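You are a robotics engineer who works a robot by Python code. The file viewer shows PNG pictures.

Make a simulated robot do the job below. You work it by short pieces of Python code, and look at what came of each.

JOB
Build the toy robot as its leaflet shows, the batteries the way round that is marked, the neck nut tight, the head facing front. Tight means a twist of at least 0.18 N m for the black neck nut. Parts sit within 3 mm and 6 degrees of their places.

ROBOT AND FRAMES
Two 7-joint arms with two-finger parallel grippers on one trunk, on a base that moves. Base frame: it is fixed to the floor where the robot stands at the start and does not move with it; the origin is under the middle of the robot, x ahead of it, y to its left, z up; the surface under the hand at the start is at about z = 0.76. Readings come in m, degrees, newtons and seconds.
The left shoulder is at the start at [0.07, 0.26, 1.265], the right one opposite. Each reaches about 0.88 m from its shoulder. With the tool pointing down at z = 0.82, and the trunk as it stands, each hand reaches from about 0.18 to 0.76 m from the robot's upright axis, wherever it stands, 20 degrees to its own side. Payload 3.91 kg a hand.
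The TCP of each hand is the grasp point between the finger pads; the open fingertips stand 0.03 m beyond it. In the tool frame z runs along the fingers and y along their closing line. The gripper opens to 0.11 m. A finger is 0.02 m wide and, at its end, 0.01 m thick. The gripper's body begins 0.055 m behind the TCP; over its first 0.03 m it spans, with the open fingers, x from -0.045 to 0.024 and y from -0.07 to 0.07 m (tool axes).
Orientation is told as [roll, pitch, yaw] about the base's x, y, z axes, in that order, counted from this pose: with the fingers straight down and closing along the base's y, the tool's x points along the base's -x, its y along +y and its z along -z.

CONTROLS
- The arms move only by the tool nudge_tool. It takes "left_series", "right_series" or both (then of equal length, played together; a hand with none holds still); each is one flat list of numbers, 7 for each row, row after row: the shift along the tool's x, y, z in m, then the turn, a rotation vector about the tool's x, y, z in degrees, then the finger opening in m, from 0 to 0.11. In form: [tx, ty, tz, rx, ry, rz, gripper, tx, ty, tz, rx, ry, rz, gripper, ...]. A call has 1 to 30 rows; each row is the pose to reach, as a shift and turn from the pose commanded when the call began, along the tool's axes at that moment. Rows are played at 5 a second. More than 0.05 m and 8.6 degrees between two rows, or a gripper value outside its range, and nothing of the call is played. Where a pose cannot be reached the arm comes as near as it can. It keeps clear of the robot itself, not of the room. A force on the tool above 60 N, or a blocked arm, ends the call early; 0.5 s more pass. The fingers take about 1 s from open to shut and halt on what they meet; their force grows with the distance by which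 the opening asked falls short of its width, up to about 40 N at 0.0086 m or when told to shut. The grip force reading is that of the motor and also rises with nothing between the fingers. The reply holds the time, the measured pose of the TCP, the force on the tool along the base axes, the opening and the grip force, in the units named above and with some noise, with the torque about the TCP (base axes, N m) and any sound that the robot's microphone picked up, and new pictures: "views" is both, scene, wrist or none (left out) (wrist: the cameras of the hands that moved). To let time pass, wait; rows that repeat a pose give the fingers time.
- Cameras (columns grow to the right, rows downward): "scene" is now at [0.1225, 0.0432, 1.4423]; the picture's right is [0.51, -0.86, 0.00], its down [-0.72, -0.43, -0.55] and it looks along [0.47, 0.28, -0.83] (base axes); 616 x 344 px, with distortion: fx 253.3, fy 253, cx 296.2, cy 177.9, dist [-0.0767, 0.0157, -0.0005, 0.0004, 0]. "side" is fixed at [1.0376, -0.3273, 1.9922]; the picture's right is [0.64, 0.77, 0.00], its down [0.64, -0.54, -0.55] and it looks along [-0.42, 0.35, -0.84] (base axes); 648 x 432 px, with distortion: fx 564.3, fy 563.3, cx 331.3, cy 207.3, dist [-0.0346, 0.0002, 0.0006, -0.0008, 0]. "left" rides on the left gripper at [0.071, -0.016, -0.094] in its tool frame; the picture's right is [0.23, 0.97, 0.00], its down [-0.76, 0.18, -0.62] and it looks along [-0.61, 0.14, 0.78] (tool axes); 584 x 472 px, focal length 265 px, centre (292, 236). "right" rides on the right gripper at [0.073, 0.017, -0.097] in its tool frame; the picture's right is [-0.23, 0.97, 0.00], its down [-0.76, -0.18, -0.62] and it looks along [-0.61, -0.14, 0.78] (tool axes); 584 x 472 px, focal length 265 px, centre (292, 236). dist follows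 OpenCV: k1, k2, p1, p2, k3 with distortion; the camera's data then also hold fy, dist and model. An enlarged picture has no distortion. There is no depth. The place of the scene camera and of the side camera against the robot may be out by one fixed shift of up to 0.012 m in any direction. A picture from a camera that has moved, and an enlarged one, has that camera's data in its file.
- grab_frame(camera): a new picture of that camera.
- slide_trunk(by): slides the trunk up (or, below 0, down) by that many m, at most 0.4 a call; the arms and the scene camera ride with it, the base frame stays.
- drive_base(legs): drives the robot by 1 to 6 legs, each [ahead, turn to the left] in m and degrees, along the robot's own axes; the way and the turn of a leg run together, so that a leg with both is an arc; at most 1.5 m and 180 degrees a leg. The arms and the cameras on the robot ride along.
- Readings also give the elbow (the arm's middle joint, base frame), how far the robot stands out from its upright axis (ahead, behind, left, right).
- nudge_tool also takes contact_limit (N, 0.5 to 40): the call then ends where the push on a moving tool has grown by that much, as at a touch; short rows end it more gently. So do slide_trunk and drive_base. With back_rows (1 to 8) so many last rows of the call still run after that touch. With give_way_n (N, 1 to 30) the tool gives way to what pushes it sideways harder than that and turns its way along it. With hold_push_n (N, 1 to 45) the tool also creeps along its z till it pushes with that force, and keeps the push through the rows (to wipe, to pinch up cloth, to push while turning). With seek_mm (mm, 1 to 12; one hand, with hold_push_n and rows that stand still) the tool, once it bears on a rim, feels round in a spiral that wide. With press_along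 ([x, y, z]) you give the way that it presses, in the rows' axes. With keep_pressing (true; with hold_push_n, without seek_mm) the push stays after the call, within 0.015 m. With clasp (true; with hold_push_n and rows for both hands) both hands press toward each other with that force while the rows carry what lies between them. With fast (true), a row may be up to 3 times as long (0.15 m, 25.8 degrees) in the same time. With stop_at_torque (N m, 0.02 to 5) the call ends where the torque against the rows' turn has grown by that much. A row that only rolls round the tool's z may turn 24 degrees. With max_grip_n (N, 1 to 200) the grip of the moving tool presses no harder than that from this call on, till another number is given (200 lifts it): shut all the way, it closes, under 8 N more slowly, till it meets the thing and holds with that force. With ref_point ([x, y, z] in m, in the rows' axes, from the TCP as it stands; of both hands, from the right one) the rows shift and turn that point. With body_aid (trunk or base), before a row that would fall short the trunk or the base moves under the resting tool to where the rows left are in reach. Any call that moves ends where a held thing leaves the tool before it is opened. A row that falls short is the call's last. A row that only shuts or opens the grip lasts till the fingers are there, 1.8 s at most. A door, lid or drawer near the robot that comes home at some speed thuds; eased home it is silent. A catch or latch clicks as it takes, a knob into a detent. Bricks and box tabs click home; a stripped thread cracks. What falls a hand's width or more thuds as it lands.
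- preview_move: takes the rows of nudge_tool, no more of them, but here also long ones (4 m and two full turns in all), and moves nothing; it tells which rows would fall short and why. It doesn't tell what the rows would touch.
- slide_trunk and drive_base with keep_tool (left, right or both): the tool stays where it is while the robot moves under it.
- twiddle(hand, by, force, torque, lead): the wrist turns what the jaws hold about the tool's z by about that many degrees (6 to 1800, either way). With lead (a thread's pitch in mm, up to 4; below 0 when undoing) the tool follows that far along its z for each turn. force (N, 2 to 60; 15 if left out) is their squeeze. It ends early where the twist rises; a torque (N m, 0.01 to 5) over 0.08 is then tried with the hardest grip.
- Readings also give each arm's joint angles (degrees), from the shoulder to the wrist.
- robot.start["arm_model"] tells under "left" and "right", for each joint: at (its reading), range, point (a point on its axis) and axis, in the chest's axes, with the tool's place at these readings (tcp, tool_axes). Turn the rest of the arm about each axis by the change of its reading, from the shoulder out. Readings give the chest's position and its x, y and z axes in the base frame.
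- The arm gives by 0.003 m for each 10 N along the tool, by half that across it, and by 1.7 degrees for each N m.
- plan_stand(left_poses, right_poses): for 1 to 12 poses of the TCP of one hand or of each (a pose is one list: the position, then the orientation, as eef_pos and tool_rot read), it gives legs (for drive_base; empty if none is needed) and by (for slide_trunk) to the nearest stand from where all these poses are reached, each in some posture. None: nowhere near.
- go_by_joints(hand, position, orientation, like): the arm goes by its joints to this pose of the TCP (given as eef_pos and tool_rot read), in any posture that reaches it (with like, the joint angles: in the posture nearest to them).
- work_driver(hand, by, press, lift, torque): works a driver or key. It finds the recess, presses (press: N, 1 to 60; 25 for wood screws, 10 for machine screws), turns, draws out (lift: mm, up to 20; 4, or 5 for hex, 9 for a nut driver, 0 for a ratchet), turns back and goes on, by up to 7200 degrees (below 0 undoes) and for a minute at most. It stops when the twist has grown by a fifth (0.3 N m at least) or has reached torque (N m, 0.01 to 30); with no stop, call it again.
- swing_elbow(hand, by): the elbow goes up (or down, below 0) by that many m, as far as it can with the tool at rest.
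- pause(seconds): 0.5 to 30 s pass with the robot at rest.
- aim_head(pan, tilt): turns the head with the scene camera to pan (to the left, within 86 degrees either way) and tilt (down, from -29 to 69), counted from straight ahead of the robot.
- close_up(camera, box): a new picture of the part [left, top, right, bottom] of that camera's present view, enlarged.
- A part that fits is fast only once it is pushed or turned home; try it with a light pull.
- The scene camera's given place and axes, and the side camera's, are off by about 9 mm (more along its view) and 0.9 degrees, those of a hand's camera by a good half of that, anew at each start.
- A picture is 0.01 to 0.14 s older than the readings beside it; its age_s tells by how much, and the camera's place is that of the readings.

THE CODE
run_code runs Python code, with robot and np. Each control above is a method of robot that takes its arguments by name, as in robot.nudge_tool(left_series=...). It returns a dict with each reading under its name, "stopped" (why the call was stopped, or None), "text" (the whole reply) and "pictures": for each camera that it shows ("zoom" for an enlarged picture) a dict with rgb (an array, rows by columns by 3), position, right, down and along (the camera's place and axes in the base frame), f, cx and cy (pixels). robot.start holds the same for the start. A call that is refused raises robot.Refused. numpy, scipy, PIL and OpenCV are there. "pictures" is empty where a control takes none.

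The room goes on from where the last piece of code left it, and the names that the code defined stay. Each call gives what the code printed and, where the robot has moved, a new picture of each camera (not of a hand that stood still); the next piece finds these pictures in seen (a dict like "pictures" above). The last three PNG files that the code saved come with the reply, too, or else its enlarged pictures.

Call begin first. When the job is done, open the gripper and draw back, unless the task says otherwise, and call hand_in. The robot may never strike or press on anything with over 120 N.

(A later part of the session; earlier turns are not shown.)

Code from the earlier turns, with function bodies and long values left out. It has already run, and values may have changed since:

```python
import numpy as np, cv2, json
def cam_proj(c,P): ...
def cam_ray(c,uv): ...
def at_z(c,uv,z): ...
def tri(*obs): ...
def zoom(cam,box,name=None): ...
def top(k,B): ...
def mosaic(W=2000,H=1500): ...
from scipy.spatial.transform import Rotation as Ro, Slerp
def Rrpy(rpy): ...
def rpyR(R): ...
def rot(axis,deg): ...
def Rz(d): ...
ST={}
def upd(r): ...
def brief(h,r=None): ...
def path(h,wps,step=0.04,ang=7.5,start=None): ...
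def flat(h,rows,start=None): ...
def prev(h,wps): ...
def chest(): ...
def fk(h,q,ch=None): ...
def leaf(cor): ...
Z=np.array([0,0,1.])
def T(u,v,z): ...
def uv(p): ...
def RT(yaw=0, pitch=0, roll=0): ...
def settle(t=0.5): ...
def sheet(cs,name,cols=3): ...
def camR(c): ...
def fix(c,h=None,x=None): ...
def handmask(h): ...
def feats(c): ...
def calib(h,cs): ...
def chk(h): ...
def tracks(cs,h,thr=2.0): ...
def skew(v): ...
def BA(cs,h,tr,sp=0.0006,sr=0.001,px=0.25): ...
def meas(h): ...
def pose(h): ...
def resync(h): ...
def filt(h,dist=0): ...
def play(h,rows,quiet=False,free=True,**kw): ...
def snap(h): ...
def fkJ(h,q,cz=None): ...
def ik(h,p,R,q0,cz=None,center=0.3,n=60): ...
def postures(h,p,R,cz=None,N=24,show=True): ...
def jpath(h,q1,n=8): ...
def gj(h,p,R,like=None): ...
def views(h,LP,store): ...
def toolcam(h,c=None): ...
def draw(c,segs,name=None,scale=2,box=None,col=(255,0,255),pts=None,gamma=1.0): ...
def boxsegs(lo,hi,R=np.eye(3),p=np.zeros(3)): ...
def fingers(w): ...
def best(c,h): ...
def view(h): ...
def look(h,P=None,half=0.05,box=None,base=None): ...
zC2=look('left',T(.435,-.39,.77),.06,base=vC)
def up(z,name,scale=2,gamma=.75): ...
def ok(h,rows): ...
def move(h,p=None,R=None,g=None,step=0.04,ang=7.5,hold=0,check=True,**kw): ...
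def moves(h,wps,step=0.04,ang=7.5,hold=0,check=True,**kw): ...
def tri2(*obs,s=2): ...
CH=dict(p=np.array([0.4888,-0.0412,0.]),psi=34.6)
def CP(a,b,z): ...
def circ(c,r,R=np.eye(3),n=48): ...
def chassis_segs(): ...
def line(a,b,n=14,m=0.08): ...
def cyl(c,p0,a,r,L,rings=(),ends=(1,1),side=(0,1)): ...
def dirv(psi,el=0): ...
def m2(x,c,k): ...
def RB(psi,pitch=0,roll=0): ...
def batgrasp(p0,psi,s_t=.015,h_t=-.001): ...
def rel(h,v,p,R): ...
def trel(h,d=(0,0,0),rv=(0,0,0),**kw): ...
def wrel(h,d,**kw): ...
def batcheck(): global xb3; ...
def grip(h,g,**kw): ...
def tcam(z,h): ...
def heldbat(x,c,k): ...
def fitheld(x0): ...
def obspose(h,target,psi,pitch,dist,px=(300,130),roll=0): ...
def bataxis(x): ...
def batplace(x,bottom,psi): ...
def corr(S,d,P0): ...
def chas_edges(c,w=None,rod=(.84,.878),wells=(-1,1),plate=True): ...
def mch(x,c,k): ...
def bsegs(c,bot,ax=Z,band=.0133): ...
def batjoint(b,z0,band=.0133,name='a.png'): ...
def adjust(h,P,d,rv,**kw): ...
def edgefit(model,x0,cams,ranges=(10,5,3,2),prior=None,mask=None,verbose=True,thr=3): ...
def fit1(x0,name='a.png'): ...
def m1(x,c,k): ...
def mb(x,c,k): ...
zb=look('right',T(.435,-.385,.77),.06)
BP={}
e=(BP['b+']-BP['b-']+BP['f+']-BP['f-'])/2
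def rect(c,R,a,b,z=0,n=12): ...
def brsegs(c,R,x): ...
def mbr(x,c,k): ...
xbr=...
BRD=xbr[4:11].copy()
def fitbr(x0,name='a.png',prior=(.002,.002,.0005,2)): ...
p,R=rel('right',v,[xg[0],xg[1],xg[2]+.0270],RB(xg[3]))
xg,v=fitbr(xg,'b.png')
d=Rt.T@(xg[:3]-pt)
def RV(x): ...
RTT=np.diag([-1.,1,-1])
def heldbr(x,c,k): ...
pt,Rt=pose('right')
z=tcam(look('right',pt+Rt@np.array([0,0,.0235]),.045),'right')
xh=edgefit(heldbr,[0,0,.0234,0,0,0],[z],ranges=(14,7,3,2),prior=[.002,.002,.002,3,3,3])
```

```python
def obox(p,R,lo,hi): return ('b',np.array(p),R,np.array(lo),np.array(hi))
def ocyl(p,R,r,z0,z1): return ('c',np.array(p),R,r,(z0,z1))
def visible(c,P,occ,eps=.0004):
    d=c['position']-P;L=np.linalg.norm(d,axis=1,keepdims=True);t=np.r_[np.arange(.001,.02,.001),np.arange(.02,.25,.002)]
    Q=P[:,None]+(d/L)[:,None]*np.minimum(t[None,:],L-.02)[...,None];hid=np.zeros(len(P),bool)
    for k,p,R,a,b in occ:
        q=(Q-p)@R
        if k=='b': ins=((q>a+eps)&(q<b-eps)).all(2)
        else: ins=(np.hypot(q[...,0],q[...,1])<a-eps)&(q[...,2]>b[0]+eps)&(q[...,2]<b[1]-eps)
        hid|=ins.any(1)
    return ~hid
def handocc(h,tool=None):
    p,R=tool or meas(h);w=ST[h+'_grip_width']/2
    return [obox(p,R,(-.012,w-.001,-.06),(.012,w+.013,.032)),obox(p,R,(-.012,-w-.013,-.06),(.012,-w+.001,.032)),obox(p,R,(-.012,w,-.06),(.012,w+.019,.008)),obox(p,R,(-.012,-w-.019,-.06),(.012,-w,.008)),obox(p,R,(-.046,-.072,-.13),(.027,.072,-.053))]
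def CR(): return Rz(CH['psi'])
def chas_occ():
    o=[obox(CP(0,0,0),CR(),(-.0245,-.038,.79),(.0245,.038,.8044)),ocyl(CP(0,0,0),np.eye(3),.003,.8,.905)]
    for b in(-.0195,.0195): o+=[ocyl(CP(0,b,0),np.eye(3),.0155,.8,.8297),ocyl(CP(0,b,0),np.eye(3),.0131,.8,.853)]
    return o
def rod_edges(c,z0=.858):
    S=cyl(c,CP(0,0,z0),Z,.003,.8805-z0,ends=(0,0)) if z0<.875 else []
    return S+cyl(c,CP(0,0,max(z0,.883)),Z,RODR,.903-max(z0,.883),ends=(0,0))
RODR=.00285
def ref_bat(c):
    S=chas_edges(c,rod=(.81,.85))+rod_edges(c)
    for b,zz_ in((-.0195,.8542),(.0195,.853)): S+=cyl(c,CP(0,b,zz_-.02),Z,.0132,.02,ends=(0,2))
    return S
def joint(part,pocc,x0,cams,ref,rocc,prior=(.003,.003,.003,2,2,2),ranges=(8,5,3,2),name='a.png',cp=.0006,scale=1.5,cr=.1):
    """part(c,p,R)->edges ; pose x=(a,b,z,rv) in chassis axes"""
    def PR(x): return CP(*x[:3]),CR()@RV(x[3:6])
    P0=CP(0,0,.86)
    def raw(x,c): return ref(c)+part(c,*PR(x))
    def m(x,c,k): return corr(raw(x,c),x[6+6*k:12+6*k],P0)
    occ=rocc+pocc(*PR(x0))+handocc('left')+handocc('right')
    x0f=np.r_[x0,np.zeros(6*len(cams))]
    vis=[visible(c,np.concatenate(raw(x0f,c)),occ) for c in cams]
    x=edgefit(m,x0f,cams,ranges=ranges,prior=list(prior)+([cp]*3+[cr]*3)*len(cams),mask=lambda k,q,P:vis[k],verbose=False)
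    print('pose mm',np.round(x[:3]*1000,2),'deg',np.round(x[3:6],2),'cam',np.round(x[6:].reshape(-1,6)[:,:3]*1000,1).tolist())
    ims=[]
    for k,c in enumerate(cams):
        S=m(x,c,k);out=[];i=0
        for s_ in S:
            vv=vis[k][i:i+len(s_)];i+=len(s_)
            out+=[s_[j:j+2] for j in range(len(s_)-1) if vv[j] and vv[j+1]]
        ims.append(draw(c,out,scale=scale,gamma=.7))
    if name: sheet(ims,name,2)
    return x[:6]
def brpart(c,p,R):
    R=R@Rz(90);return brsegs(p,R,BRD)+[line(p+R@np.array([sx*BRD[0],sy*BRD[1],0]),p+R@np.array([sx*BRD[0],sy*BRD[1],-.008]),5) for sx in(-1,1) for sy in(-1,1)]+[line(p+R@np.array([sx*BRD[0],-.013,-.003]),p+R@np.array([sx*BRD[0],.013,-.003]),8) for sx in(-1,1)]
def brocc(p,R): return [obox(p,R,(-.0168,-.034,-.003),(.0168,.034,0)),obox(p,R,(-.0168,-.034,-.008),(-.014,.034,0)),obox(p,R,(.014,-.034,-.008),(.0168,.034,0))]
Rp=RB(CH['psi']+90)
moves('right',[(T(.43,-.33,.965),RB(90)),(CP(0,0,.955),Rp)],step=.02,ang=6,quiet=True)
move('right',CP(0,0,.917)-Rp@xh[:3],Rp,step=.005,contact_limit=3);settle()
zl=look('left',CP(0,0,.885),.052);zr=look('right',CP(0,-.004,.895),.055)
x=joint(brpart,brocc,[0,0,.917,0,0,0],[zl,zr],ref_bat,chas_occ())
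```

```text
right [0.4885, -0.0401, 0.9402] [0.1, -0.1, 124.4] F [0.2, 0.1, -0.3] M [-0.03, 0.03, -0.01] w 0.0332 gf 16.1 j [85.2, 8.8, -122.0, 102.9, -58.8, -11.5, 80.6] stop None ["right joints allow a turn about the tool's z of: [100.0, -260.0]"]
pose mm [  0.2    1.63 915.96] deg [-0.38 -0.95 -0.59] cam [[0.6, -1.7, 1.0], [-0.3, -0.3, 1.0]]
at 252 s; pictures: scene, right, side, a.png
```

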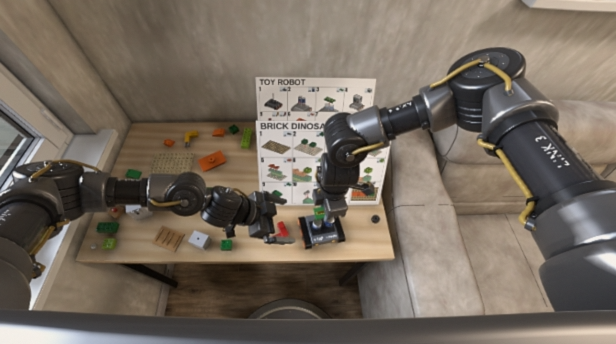

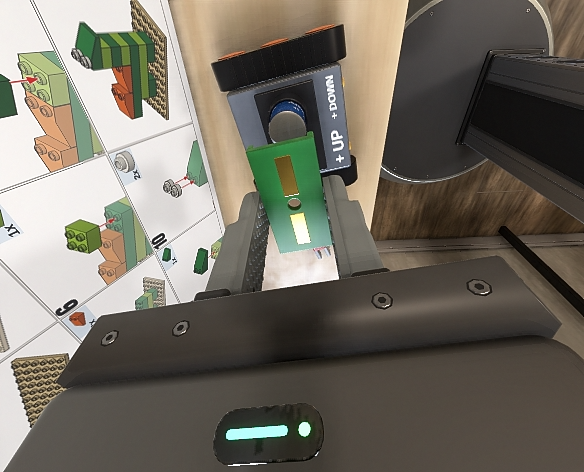

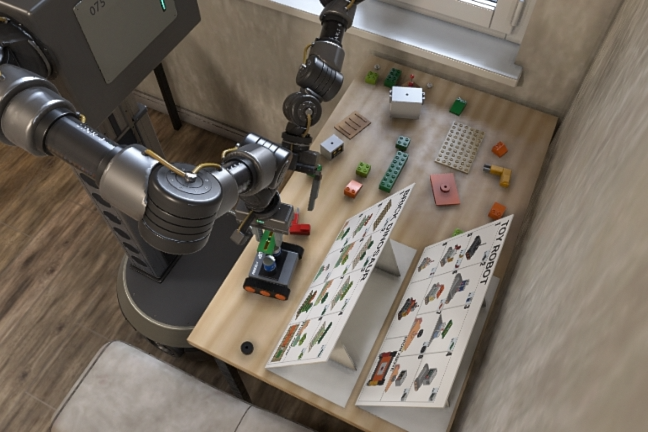

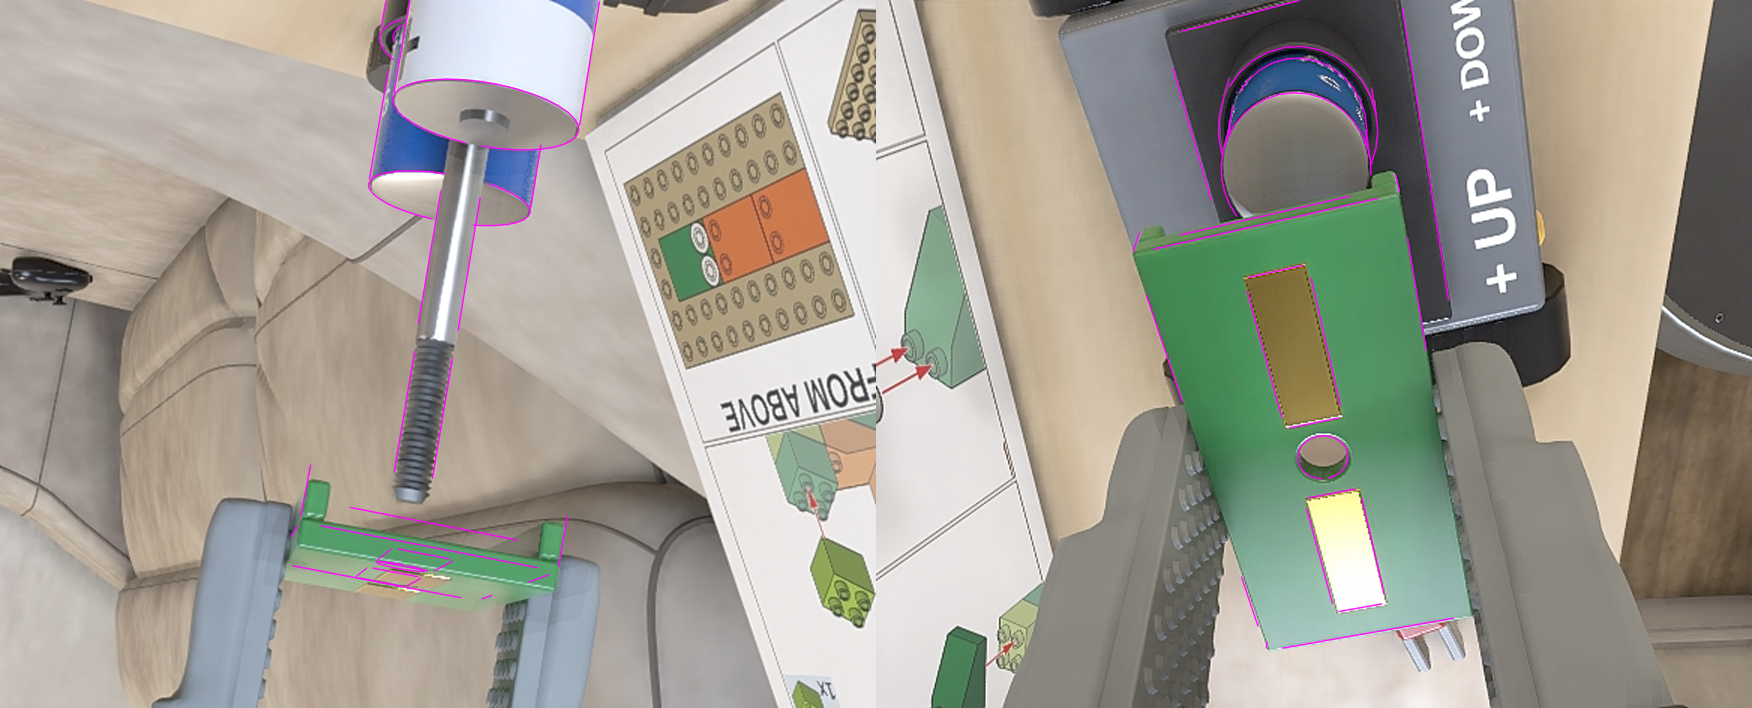

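```python
def brpart(c,p,R):
    R=R@Rz(90);L=lambda a,b,n=6: line(p+R@np.array(a),p+R@np.array(b),n)
    loc=R.T@(c['position']-p);sx=np.sign(loc[0])*BRD[0];w=BRD[1]
    S=[L((sx,-.013,-.004),(sx,.013,-.004),12)]
    for sy in(-1,1): S+=[L((sx,sy*w,-.001),(sx,sy*w,-.0075)),L((sx,sy*.0142,-.0045),(sx,sy*.0142,-.0078),4),L((sx,sy*.0146,-.008),(sx,sy*.0164,-.008),4)]
    if loc[2]/np.linalg.norm(loc)>.3: S+=brsegs(p,R,BRD)
    else: S+=[L((sx,-.015,0),(sx,.015,0),12),L((-sx,-.015,0),(-sx,.015,0),12)]
    return S
x=joint(brpart,brocc,[0,0,.918,0,0,0],[zl,zr],ref_bat,chas_occ())
x=joint(brpart,brocc,x,[zl,zr],ref_bat,chas_occ())
```

```text
pose mm [  0.19   1.11 918.11] deg [-0.34 -0.25 -0.71] cam [[0.4, -1.4, 1.1], [-0.4, -0.1, -0.6]]
pose mm [  0.18   1.12 918.1 ] deg [-0.35 -0.24 -0.72] cam [[0.4, -1.4, 1.1], [-0.4, -0.1, -0.6]]
at 252 s; pictures: a.png
```

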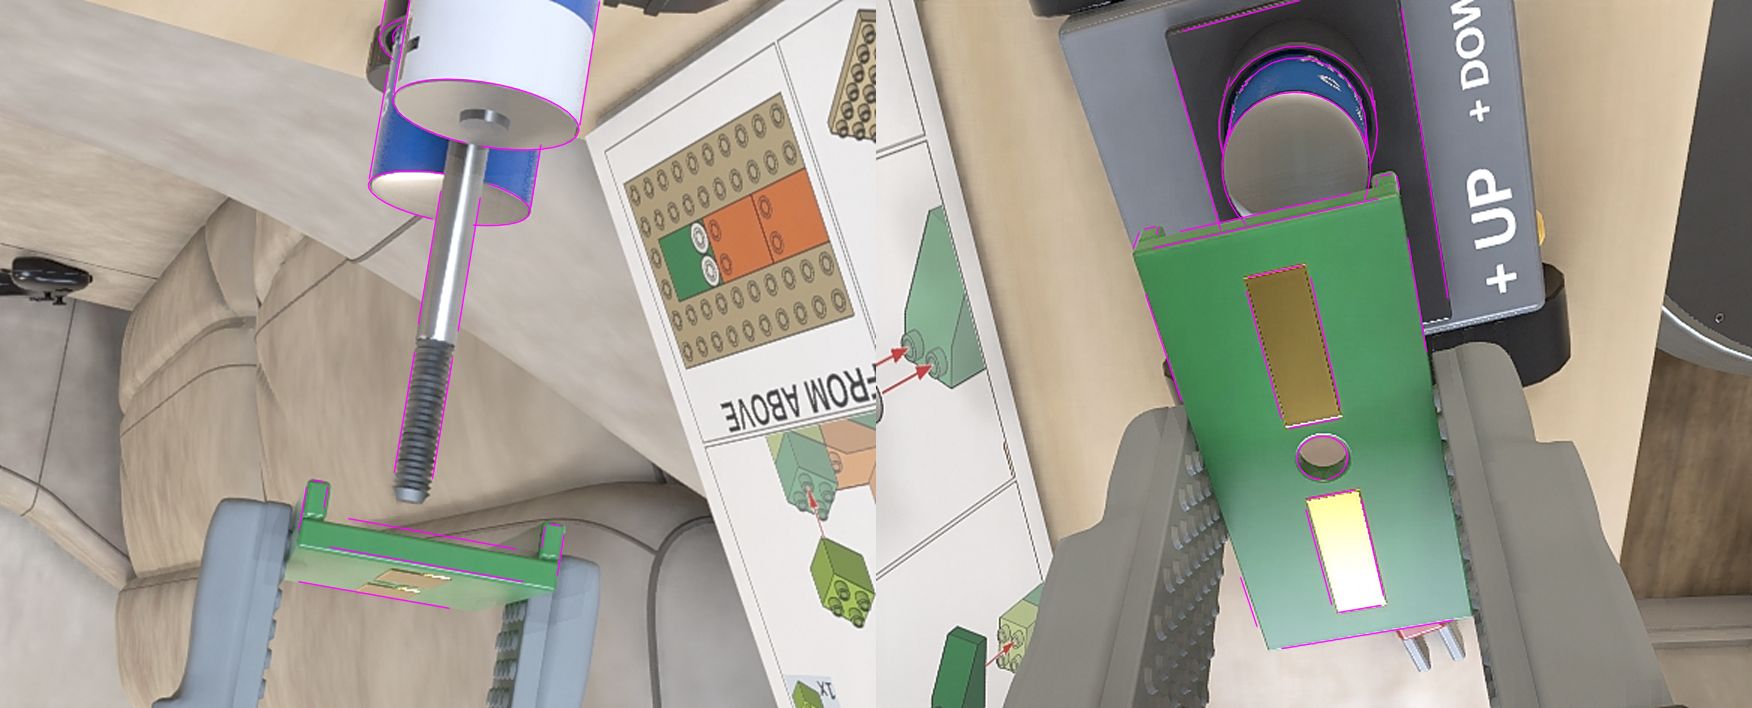

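```python
def brpart(c,p,R):
    R=R@Rz(90);L=lambda a,b,n=6: line(p+R@np.array(a),p+R@np.array(b),n)
    loc=R.T@(c['position']-p);sx=np.sign(loc[0])*BRD[0];w=BRD[1]
    S=[L((sx,-.013,-.004),(sx,.013,-.004),12)]
    for sy in(-1,1): S+=[L((sx,sy*w,-.001),(sx,sy*w,-.0085)),L((sx,sy*.0140,-.0045),(sx,sy*.0140,-.0088),4),L((sx,sy*.0146,-.009),(sx,sy*.0164,-.009),4)]
    if loc[2]/np.linalg.norm(loc)>.3: S+=brsegs(p,R,BRD)
    else: S+=[L((sx,-.015,0),(sx,.015,0),12),L((-sx,-.015,0),(-sx,.015,0),12)]
    return S
x=joint(brpart,brocc,[0,.0005,.919,0,0,-.7],[zl,zr],ref_bat,chas_occ())
adjust('right',CP(*x[:3]),(-x[0],-x[1],.9115-x[2]),(0,0,-x[5]),step=.002,check=False,quiet=True,contact_limit=3);settle()
zl=look('left',CP(0,0,.885),.052);zr=look('right',CP(0,-.004,.89),.055)
x=joint(brpart,brocc,[0,0,.9115,0,0,0],[zl,zr],ref_bat,chas_occ())
```

```text
pose mm [  0.2    1.19 918.47] deg [ 0.29  0.02 -0.67] cam [[0.4, -1.4, 1.1], [-0.4, 0.1, -1.5]]
pose mm [  0.16  -0.95 911.49] deg [ 0.24  0.05 -0.12] cam [[0.4, -1.4, 1.1], [-0.1, -0.1, -1.3]]
at 254 s; pictures: scene, right, side, a.png
```

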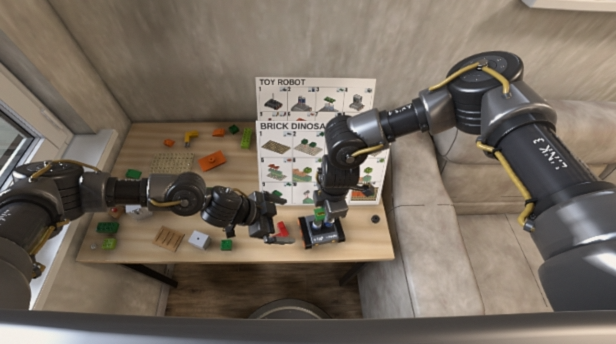

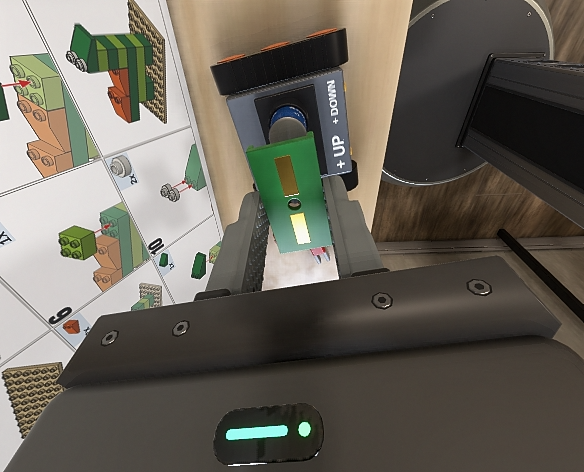

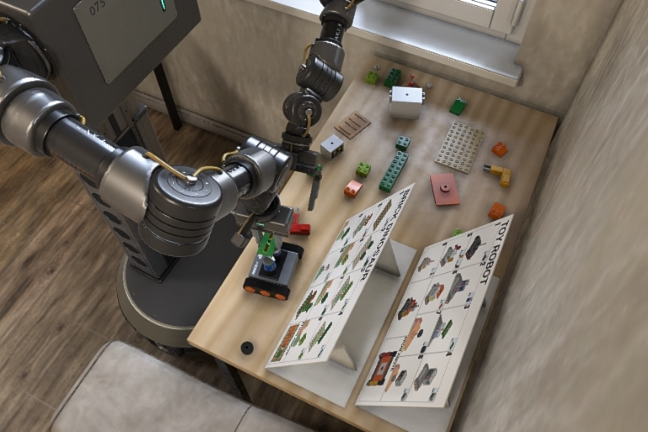

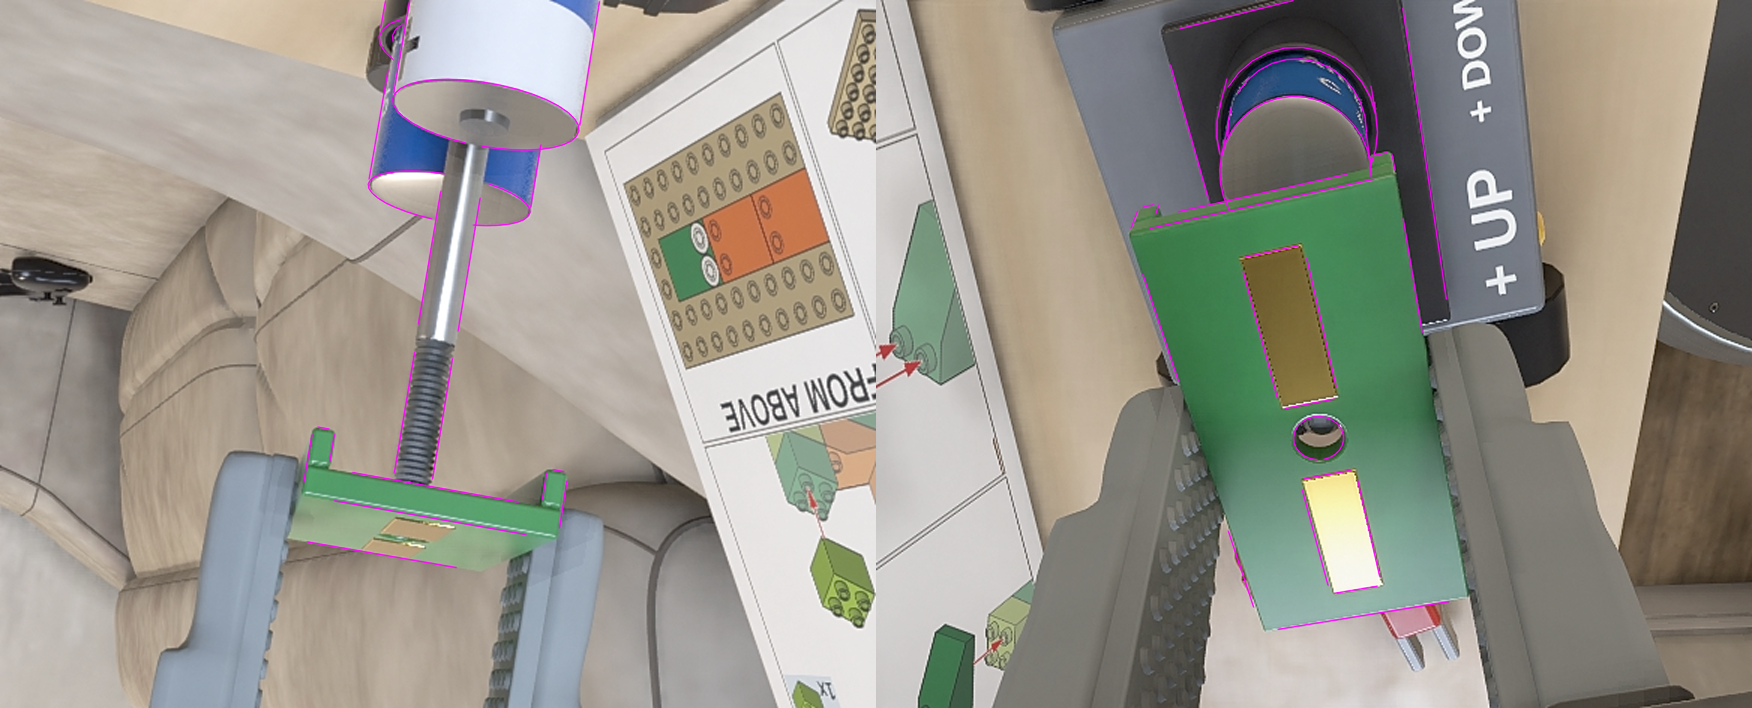

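```python
adjust('right',CP(*x[:3]),(-x[0],-x[1],0),(0,0,0),check=False,quiet=True);settle()
zl=look('left',CP(0,0,.885),.052);zr=look('right',CP(0,-.004,.89),.055)
x=joint(brpart,brocc,[0,0,.9115,0,0,0],[zl,zr],ref_bat,chas_occ(),name=None)
zh=look('right',CP(0,0,.91),.01)
if np.hypot(x[0],x[1])<.0009:
    r=wrel('right',(0,0,-.012),step=.0015,contact_limit=2.5,check=False,free=False);settle();brief('right')
sheet([zh,look('right',CP(0,0,.90),.01)],'a.png',2)
```

```text
pose mm [ -0.61   0.36 911.28] deg [ 0.25  0.09 -0.07] cam [[0.4, -1.4, 1.1], [-0.1, 0.3, -1.2]]
right [0.488, -0.0403, 0.9208] [0.1, -0.1, 125.0] F [0.3, -0.9, 0.0] M [-0.01, 0.01, 0.0] w 0.0332 gf 16.2 j [82.9, 8.5, -122.8, 100.4, -57.6, -12.6, 78.1] stop None ["right joints allow a turn about the tool's z of: [100.0, -260.0]"]
right [0.488, -0.0402, 0.9208] [0.1, -0.1, 125.0] F [-0.1, 0.06, -0.09] M [0.0, 0.02, -0.01] w 0.0332 gf 15.8 j [82.9, 8.5, -122.8, 100.4, -57.6, -12.6, 78.1] stop None []
at 257 s; pictures: scene, right, side, a.png
```

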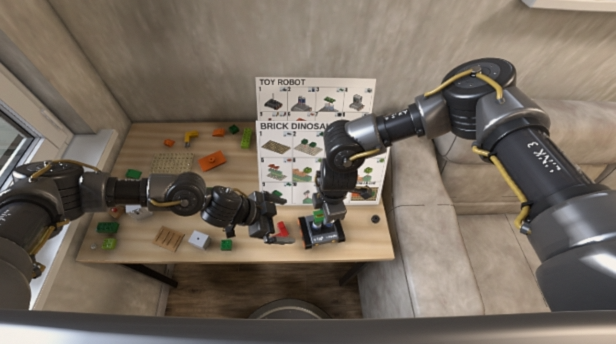

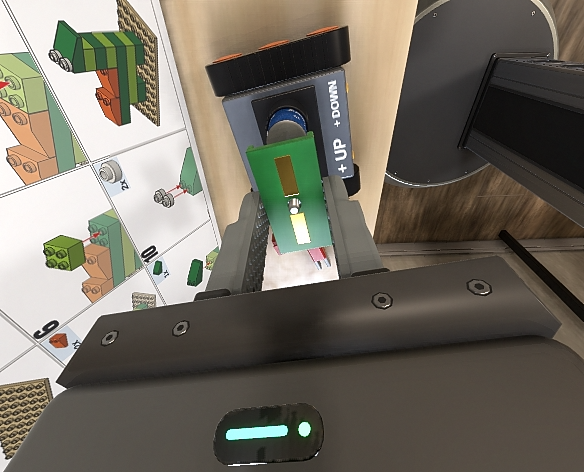

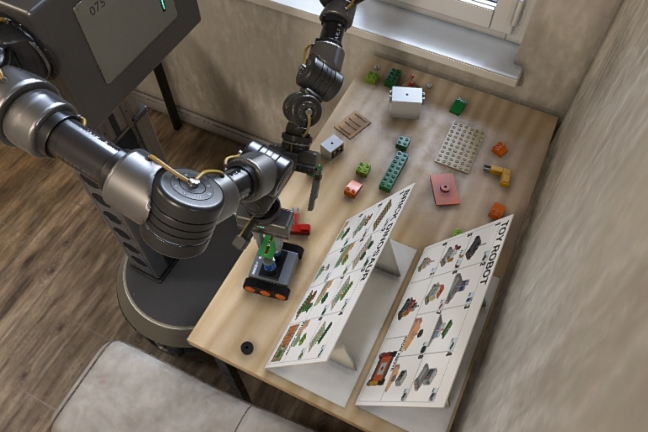

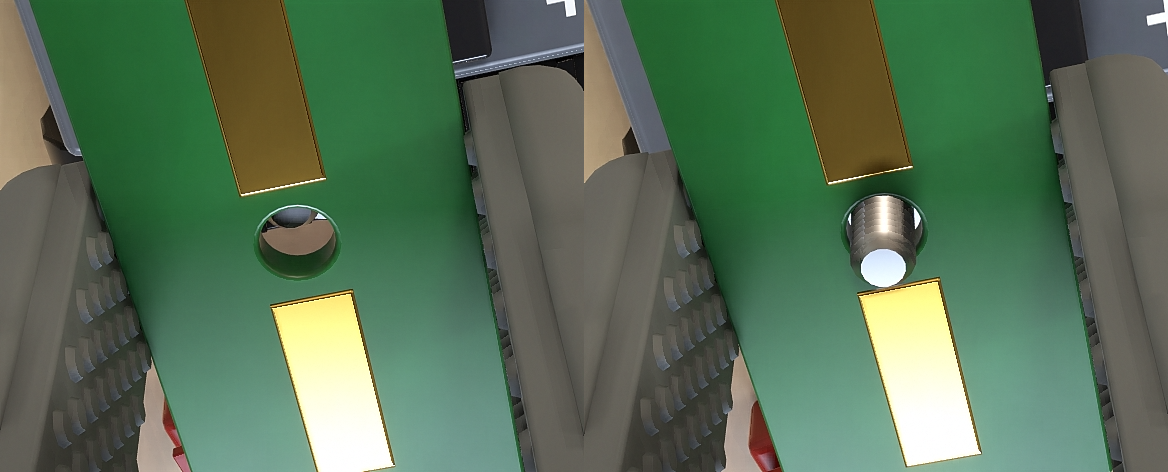

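```python
r=wrel('right',(0,0,-.032),step=.003,contact_limit=3,check=False,free=False)
if not r['stopped']:
    r=wrel('right',(0,0,-.011),step=.001,contact_limit=2.5,check=False,free=False)
settle();brief('right')
zl=look('left',CP(0,0,.865),.052);zr=look('right',CP(0,-.004,.85),.055)
x=joint(brpart,brocc,[0,0,meas('right')[0][2]-.022,0,0,0],[zl,zr],ref_bat,chas_occ())
```

```text
right [0.4879, -0.041, 0.9083] [0.1, -0.1, 125.0] F [-0.1, -0.9, 0.2] M [-0.02, 0.01, -0.02] w 0.0332 gf 15.7 j [81.2, 8.3, -123.3, 98.4, -56.8, -13.3, 76.6] stop stopped in row 7 (right hand): the force on the tool changed by as much as was asked; the commanded pose now lies on the row's line, as far along as the tool got ["right joints allow a turn about the tool's z of: [100.0, -260.0]", "stopped in row 7 (right hand): the force on the tool changed by as much as was asked; the commanded pose now lies on the row's line, as far along as the tool got"]
right [0.4879, -0.041, 0.9084] [0.1, -0.1, 125.0] F [-0.01, 0.09, -0.18] M [0.0, -0.02, -0.02] w 0.0332 gf 15.7 j [81.2, 8.3, -123.3, 98.4, -56.8, -13.3, 76.6] stop None []
pose mm [ -0.01   0.32 885.05] deg [ 0.31  0.01 -0.12] cam [[0.7, -1.7, 1.0], [-0.6, -0.0, 0.0]]
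at 260 s; pictures: scene, right, side, a.png
```

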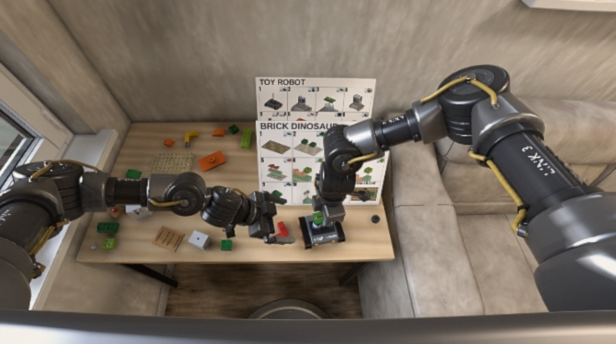

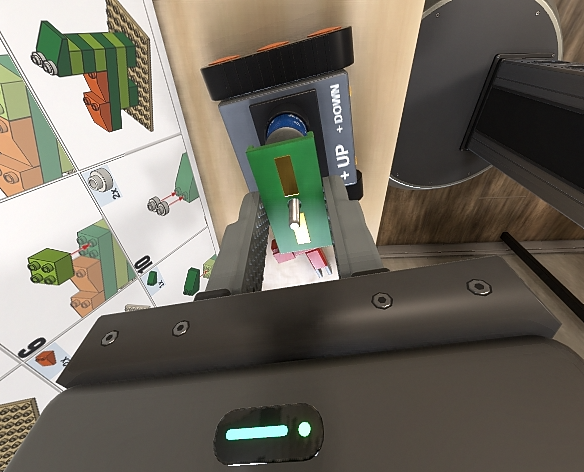

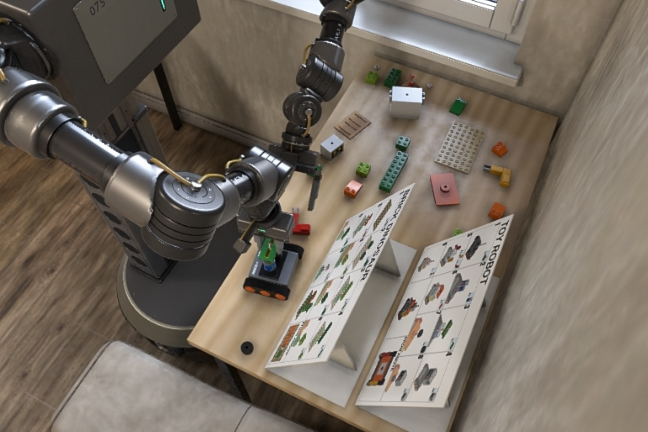

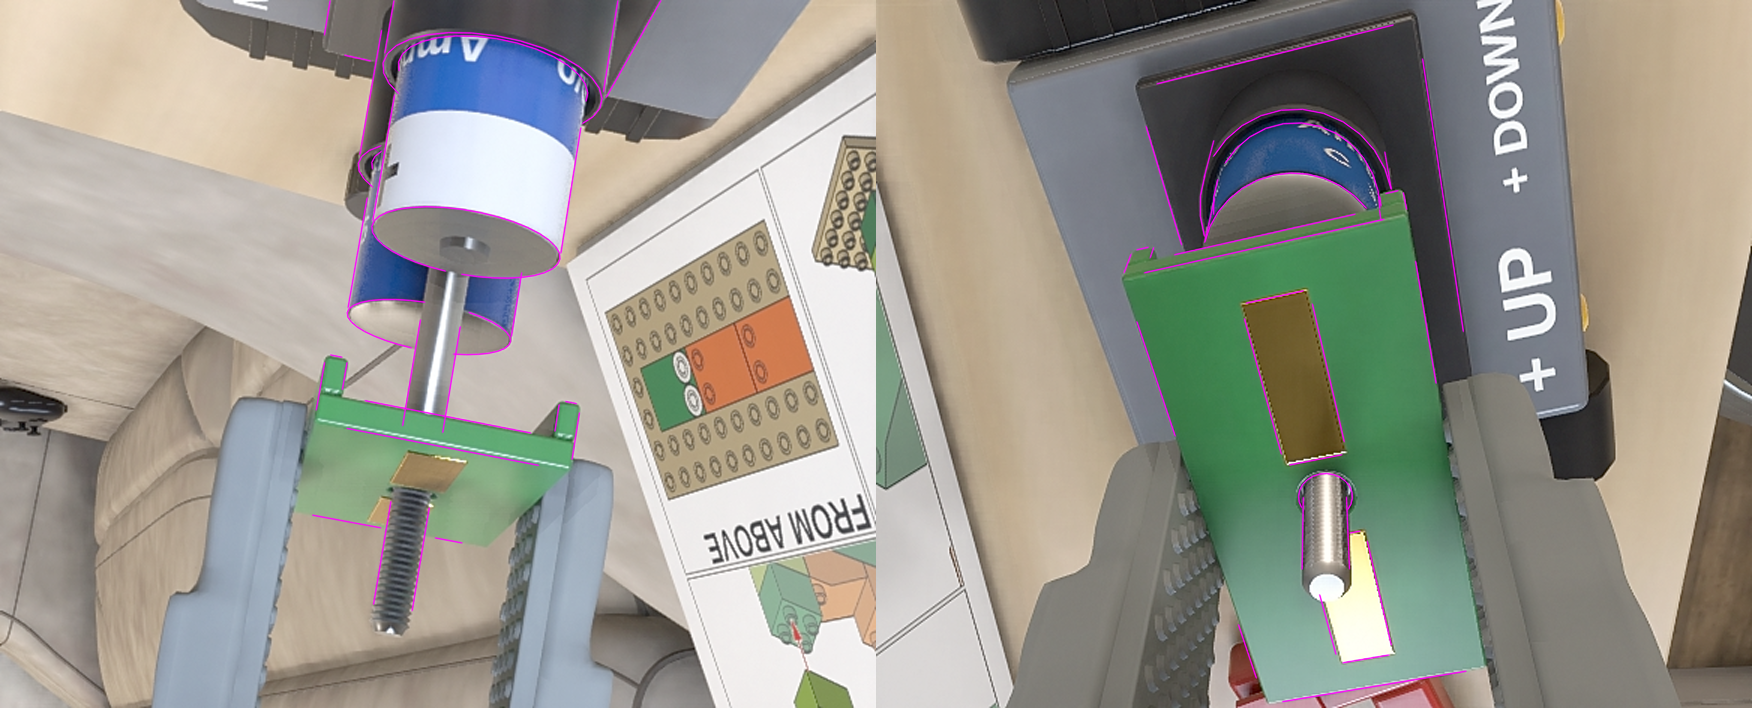

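```python
adjust('right',CP(*x[:3]),(-x[0],-x[1]-.0001,.0005),(0,0,0),check=False,quiet=True,free=False);settle()
r=wrel('right',(0,0,-.020),step=.002,contact_limit=3,check=False,free=False)
if not r['stopped']:
    r=wrel('right',(0,0,-.011),step=.001,contact_limit=2.5,check=False,free=False)
settle();brief('right')
zl=look('left',CP(0,0,.865),.052);zr=look('right',CP(0,-.004,.85),.055)
x=joint(brpart,brocc,[0,0,meas('right')[0][2]-.023,0,0,0],[zl,zr],ref_bat,chas_occ())
```

```text
right [0.4889, -0.0413, 0.8877] [0.1, -0.1, 125.0] F [-0.3, 0.1, 0.0] M [0.04, 0.05, 0.0] w 0.0332 gf 15.9 j [78.9, 8.1, -124.0, 95.7, -55.3, -14.1, 74.3] stop None ["right joints allow a turn about the tool's z of: [110.0, -250.0]"]
right [0.4893, -0.0413, 0.8804] [0.1, -0.1, 125.1] F [1.1, -0.1, 0.3] M [0.0, -0.02, -0.01] w 0.0332 gf 15.6 j [78.1, 7.9, -124.2, 94.6, -55.0, -14.3, 73.6] stop stopped in row 9 (right hand): the force on the tool changed by as much as was asked; the commanded pose now lies on the row's line, as far along as the tool got ["right joints allow a turn about the tool's z of: [110.0, -250.0]", "stopped in row 9 (right hand): the force on the tool changed by as much as was asked; the commanded pose now lies on the row's line, as far along as the tool got"]
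right [0.4885, -0.0416, 0.8814] [0.1, 0.0, 125.0] F [0.56, 0.0, 0.6] M [-0.01, -0.01, -0.01] w 0.0332 gf 15.6 j [78.1, 7.9, -124.2, 94.7, -55.0, -14.5, 73.8] stop None []
Traceback (most recent call last):
  File "code55", line 38, in joint
    x=edgefit(m,x0f,cams,ranges=ranges,prior=list(prior)+([cp]*3+[cr]*3)*len(cams),mask=lambda k,q,P:vis[k],verbose=False)
  File "code45", line 22, in edgefit
    o=least_squares(res,x,x_scale='jac',max_nfev=30);x=o.x
  File "code45", line 20, in res
    e=data(x);e=np.sign(e)*fs*np.sqrt(np.log1p((e/fs)**2))
  File "code45", line 18, in data
    def data(x): return np.concatenate([((cam_proj(c,np.concatenate(model(x,c,k)))-q)*N).sum(1)[gd] for k,(c,(q,N,gd)) in enumerate(zip(cams,obs))])
                                          ~~~~~~~~~~~~~~~~~~~~~~~~~~~~~~~~~~~~~~~~^~
ValueError: operands could not be broadcast together with shapes (670,2) (574,2)
at 266 s; pictures: scene, right, side, 446_zoom.png, 448_zoom.png
```

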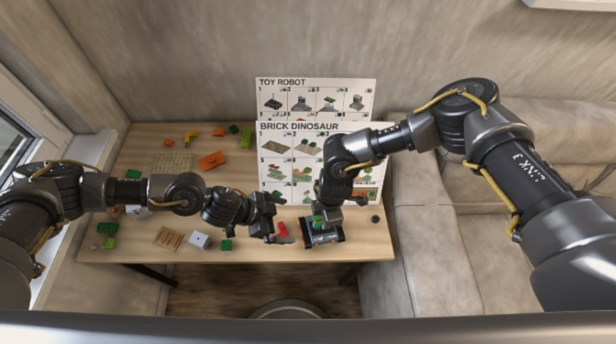

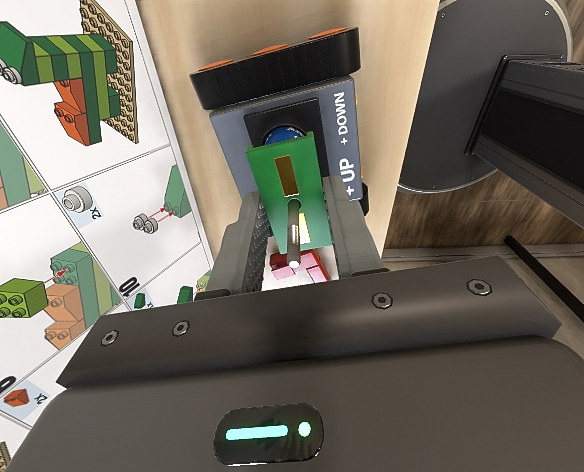

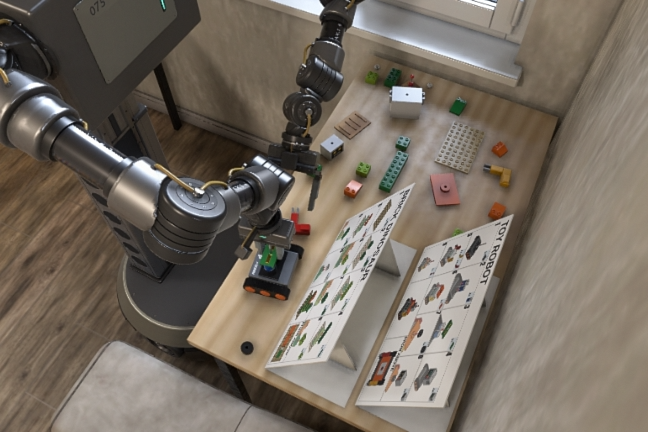

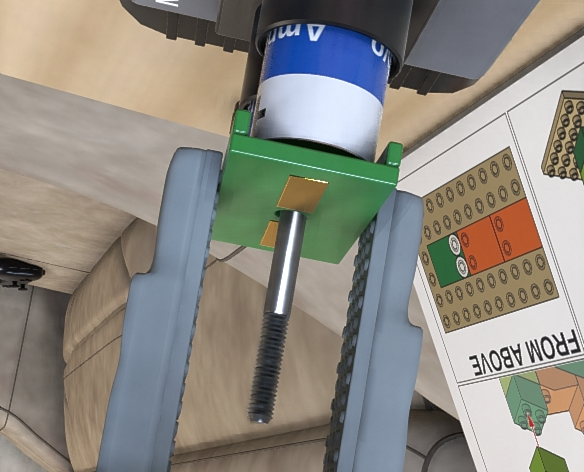

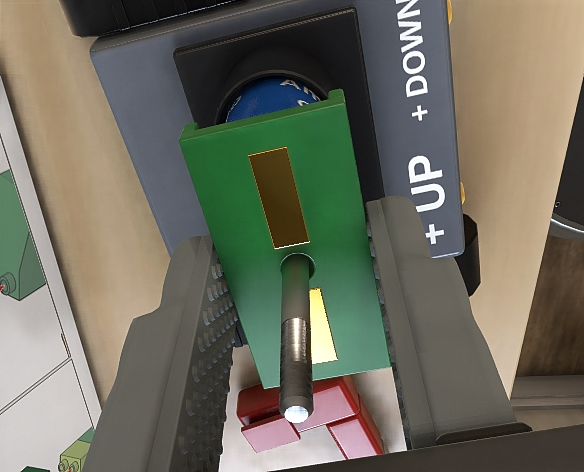

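```python
grip('right',.055,quiet=True);settle()
wrel('right',(0,0,.085),step=.012,contact_limit=5,check=False,quiet=True)
p,R=pose('right');move('right',p+CR()@np.array([0,-.05,.01]),R,g=.11,quiet=True);settle()
def brpart(c,p,R):
    R=R@Rz(90);L=lambda a,b,n=6: line(p+R@np.array(a),p+R@np.array(b),n)
    loc=R.T@(c['position']-p);sx=np.sign(loc[0])*BRD[0];w=BRD[1]
    S=[L((sx,-.013,-.004),(sx,.013,-.004),12)]
    for sy in(-1,1): S+=[L((sx,sy*w,-.001),(sx,sy*w,-.0085)),L((sx,sy*.0140,-.0045),(sx,sy*.0140,-.0088),4),L((sx,sy*.0146,-.009),(sx,sy*.0164,-.009),4)]
    return S+brsegs(p,R,BRD)
zl=look('left',CP(0,0,.865),.052);zr=look('right',CP(0,-.004,.85),.055)
x=joint(brpart,brocc,[0,0,.858,0,0,0],[zl,zr],ref_bat,chas_occ())
```

```text
pose mm [ -0.33  -0.02 857.92] deg [-0.49 -1.37  0.38] cam [[0.1, -1.0, 1.4], [-0.5, -0.6, -0.4]]
at 273 s; pictures: scene, right, side, a.png
```

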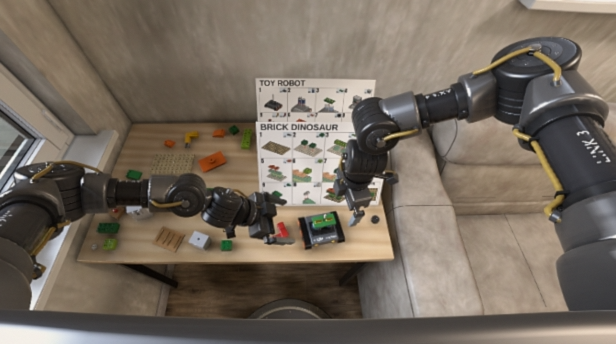

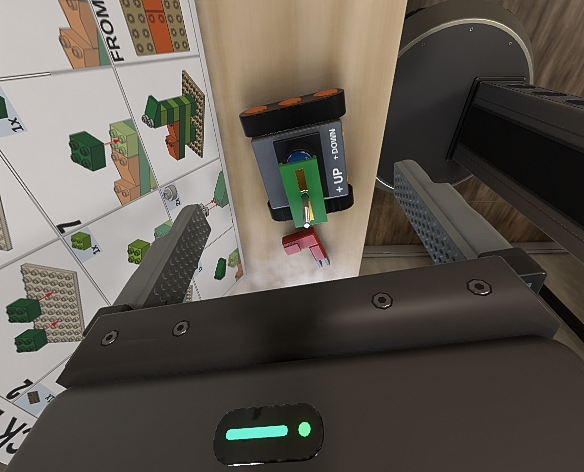

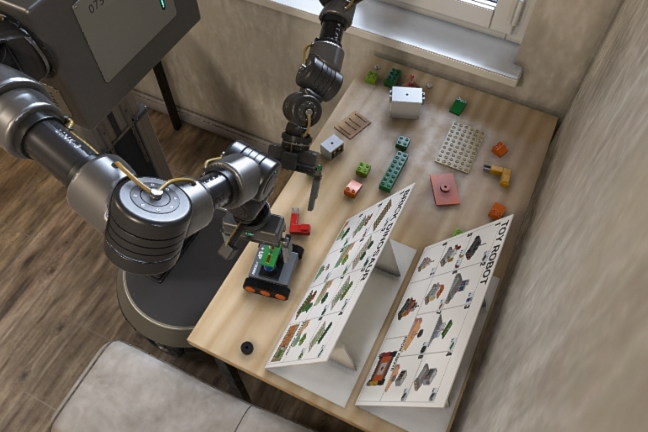

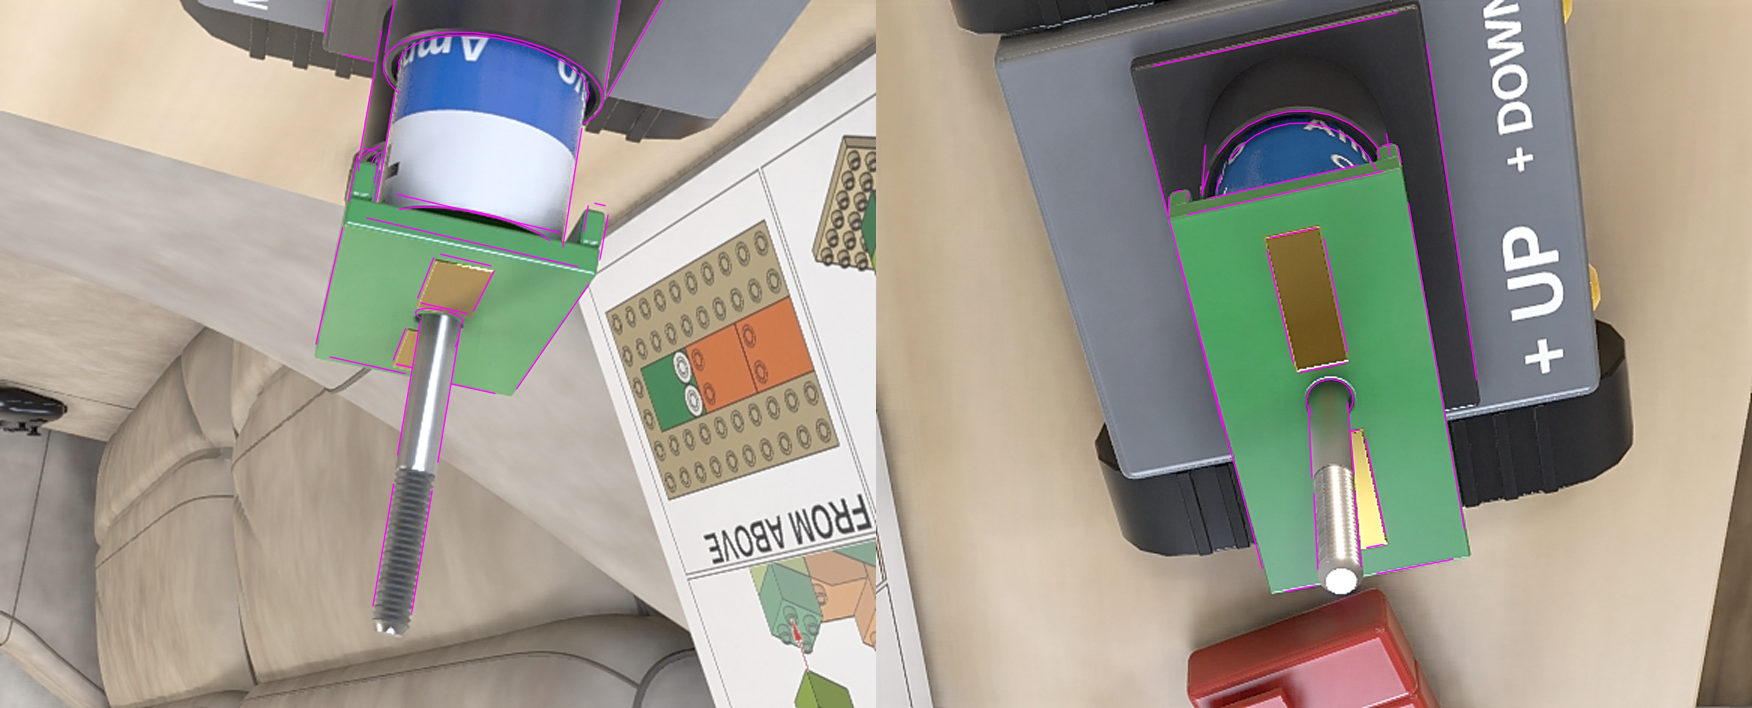

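```python
TO=T(.505,.393,.80)
p1,R1=obspose('left',TO,0,-10,.27,px=(300,140));p2,R2=obspose('left',TO,-65,0,.27,px=(300,130));print(uv(p1),uv(p2))
moves('left',[(T(.41,-.05,.98),RB(-55,-30)),(T(.44,.2,.98),RB(-30,-10)),(p1,R1)],step=.03,ang=6);settle()
print(uv(ST['left_elbow']))
v1=view('left');z1=look('left',TO,.065,base=v1);z1a=look('left',T(.49,.48,.79),.04,base=v1)
move('left',p2,R2,step=.03,ang=6);settle();print(uv(ST['left_elbow']))
v2=view('left');z2=look('left',TO,.065,base=v2);z2a=look('left',T(.49,.48,.79),.04,base=v2)
up(z1,'a.png');up(z2,'b.png');sheet([z1a,z2a],'c.png',2)
```

```text
[0.4781 0.4033 0.9456] [0.5051 0.3878 0.9511]
left [0.2669, 0.5674, 0.9439] [0.2, -9.9, 0.2] F [0.3, 0.7, 0.3] M [0.01, 0.03, -0.02] w 0.1099 gf 0.1 j [71.3, 69.8, -102.7, 85.6, -49.5, -2.9, 82.1] stop None ["left joints allow a turn about the tool's z of: [260.0, -90.0]"]
[0.2422 0.4654 1.3268]
left [0.296, 0.5635, 0.9521] [0.0, 0.2, -65.3] F [0.5, 0.9, -0.4] M [0.0, 0.02, 0.03] w 0.1099 gf 0.0 j [82.9, 58.9, -116.2, 78.4, -57.7, 2.4, 23.2] stop None ["left joints allow a turn about the tool's z of: [200.0, -160.0]"]
[0.3091 0.4272 1.3418]
at 281 s; pictures: scene, left, side, a.png, b.png, c.png
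```

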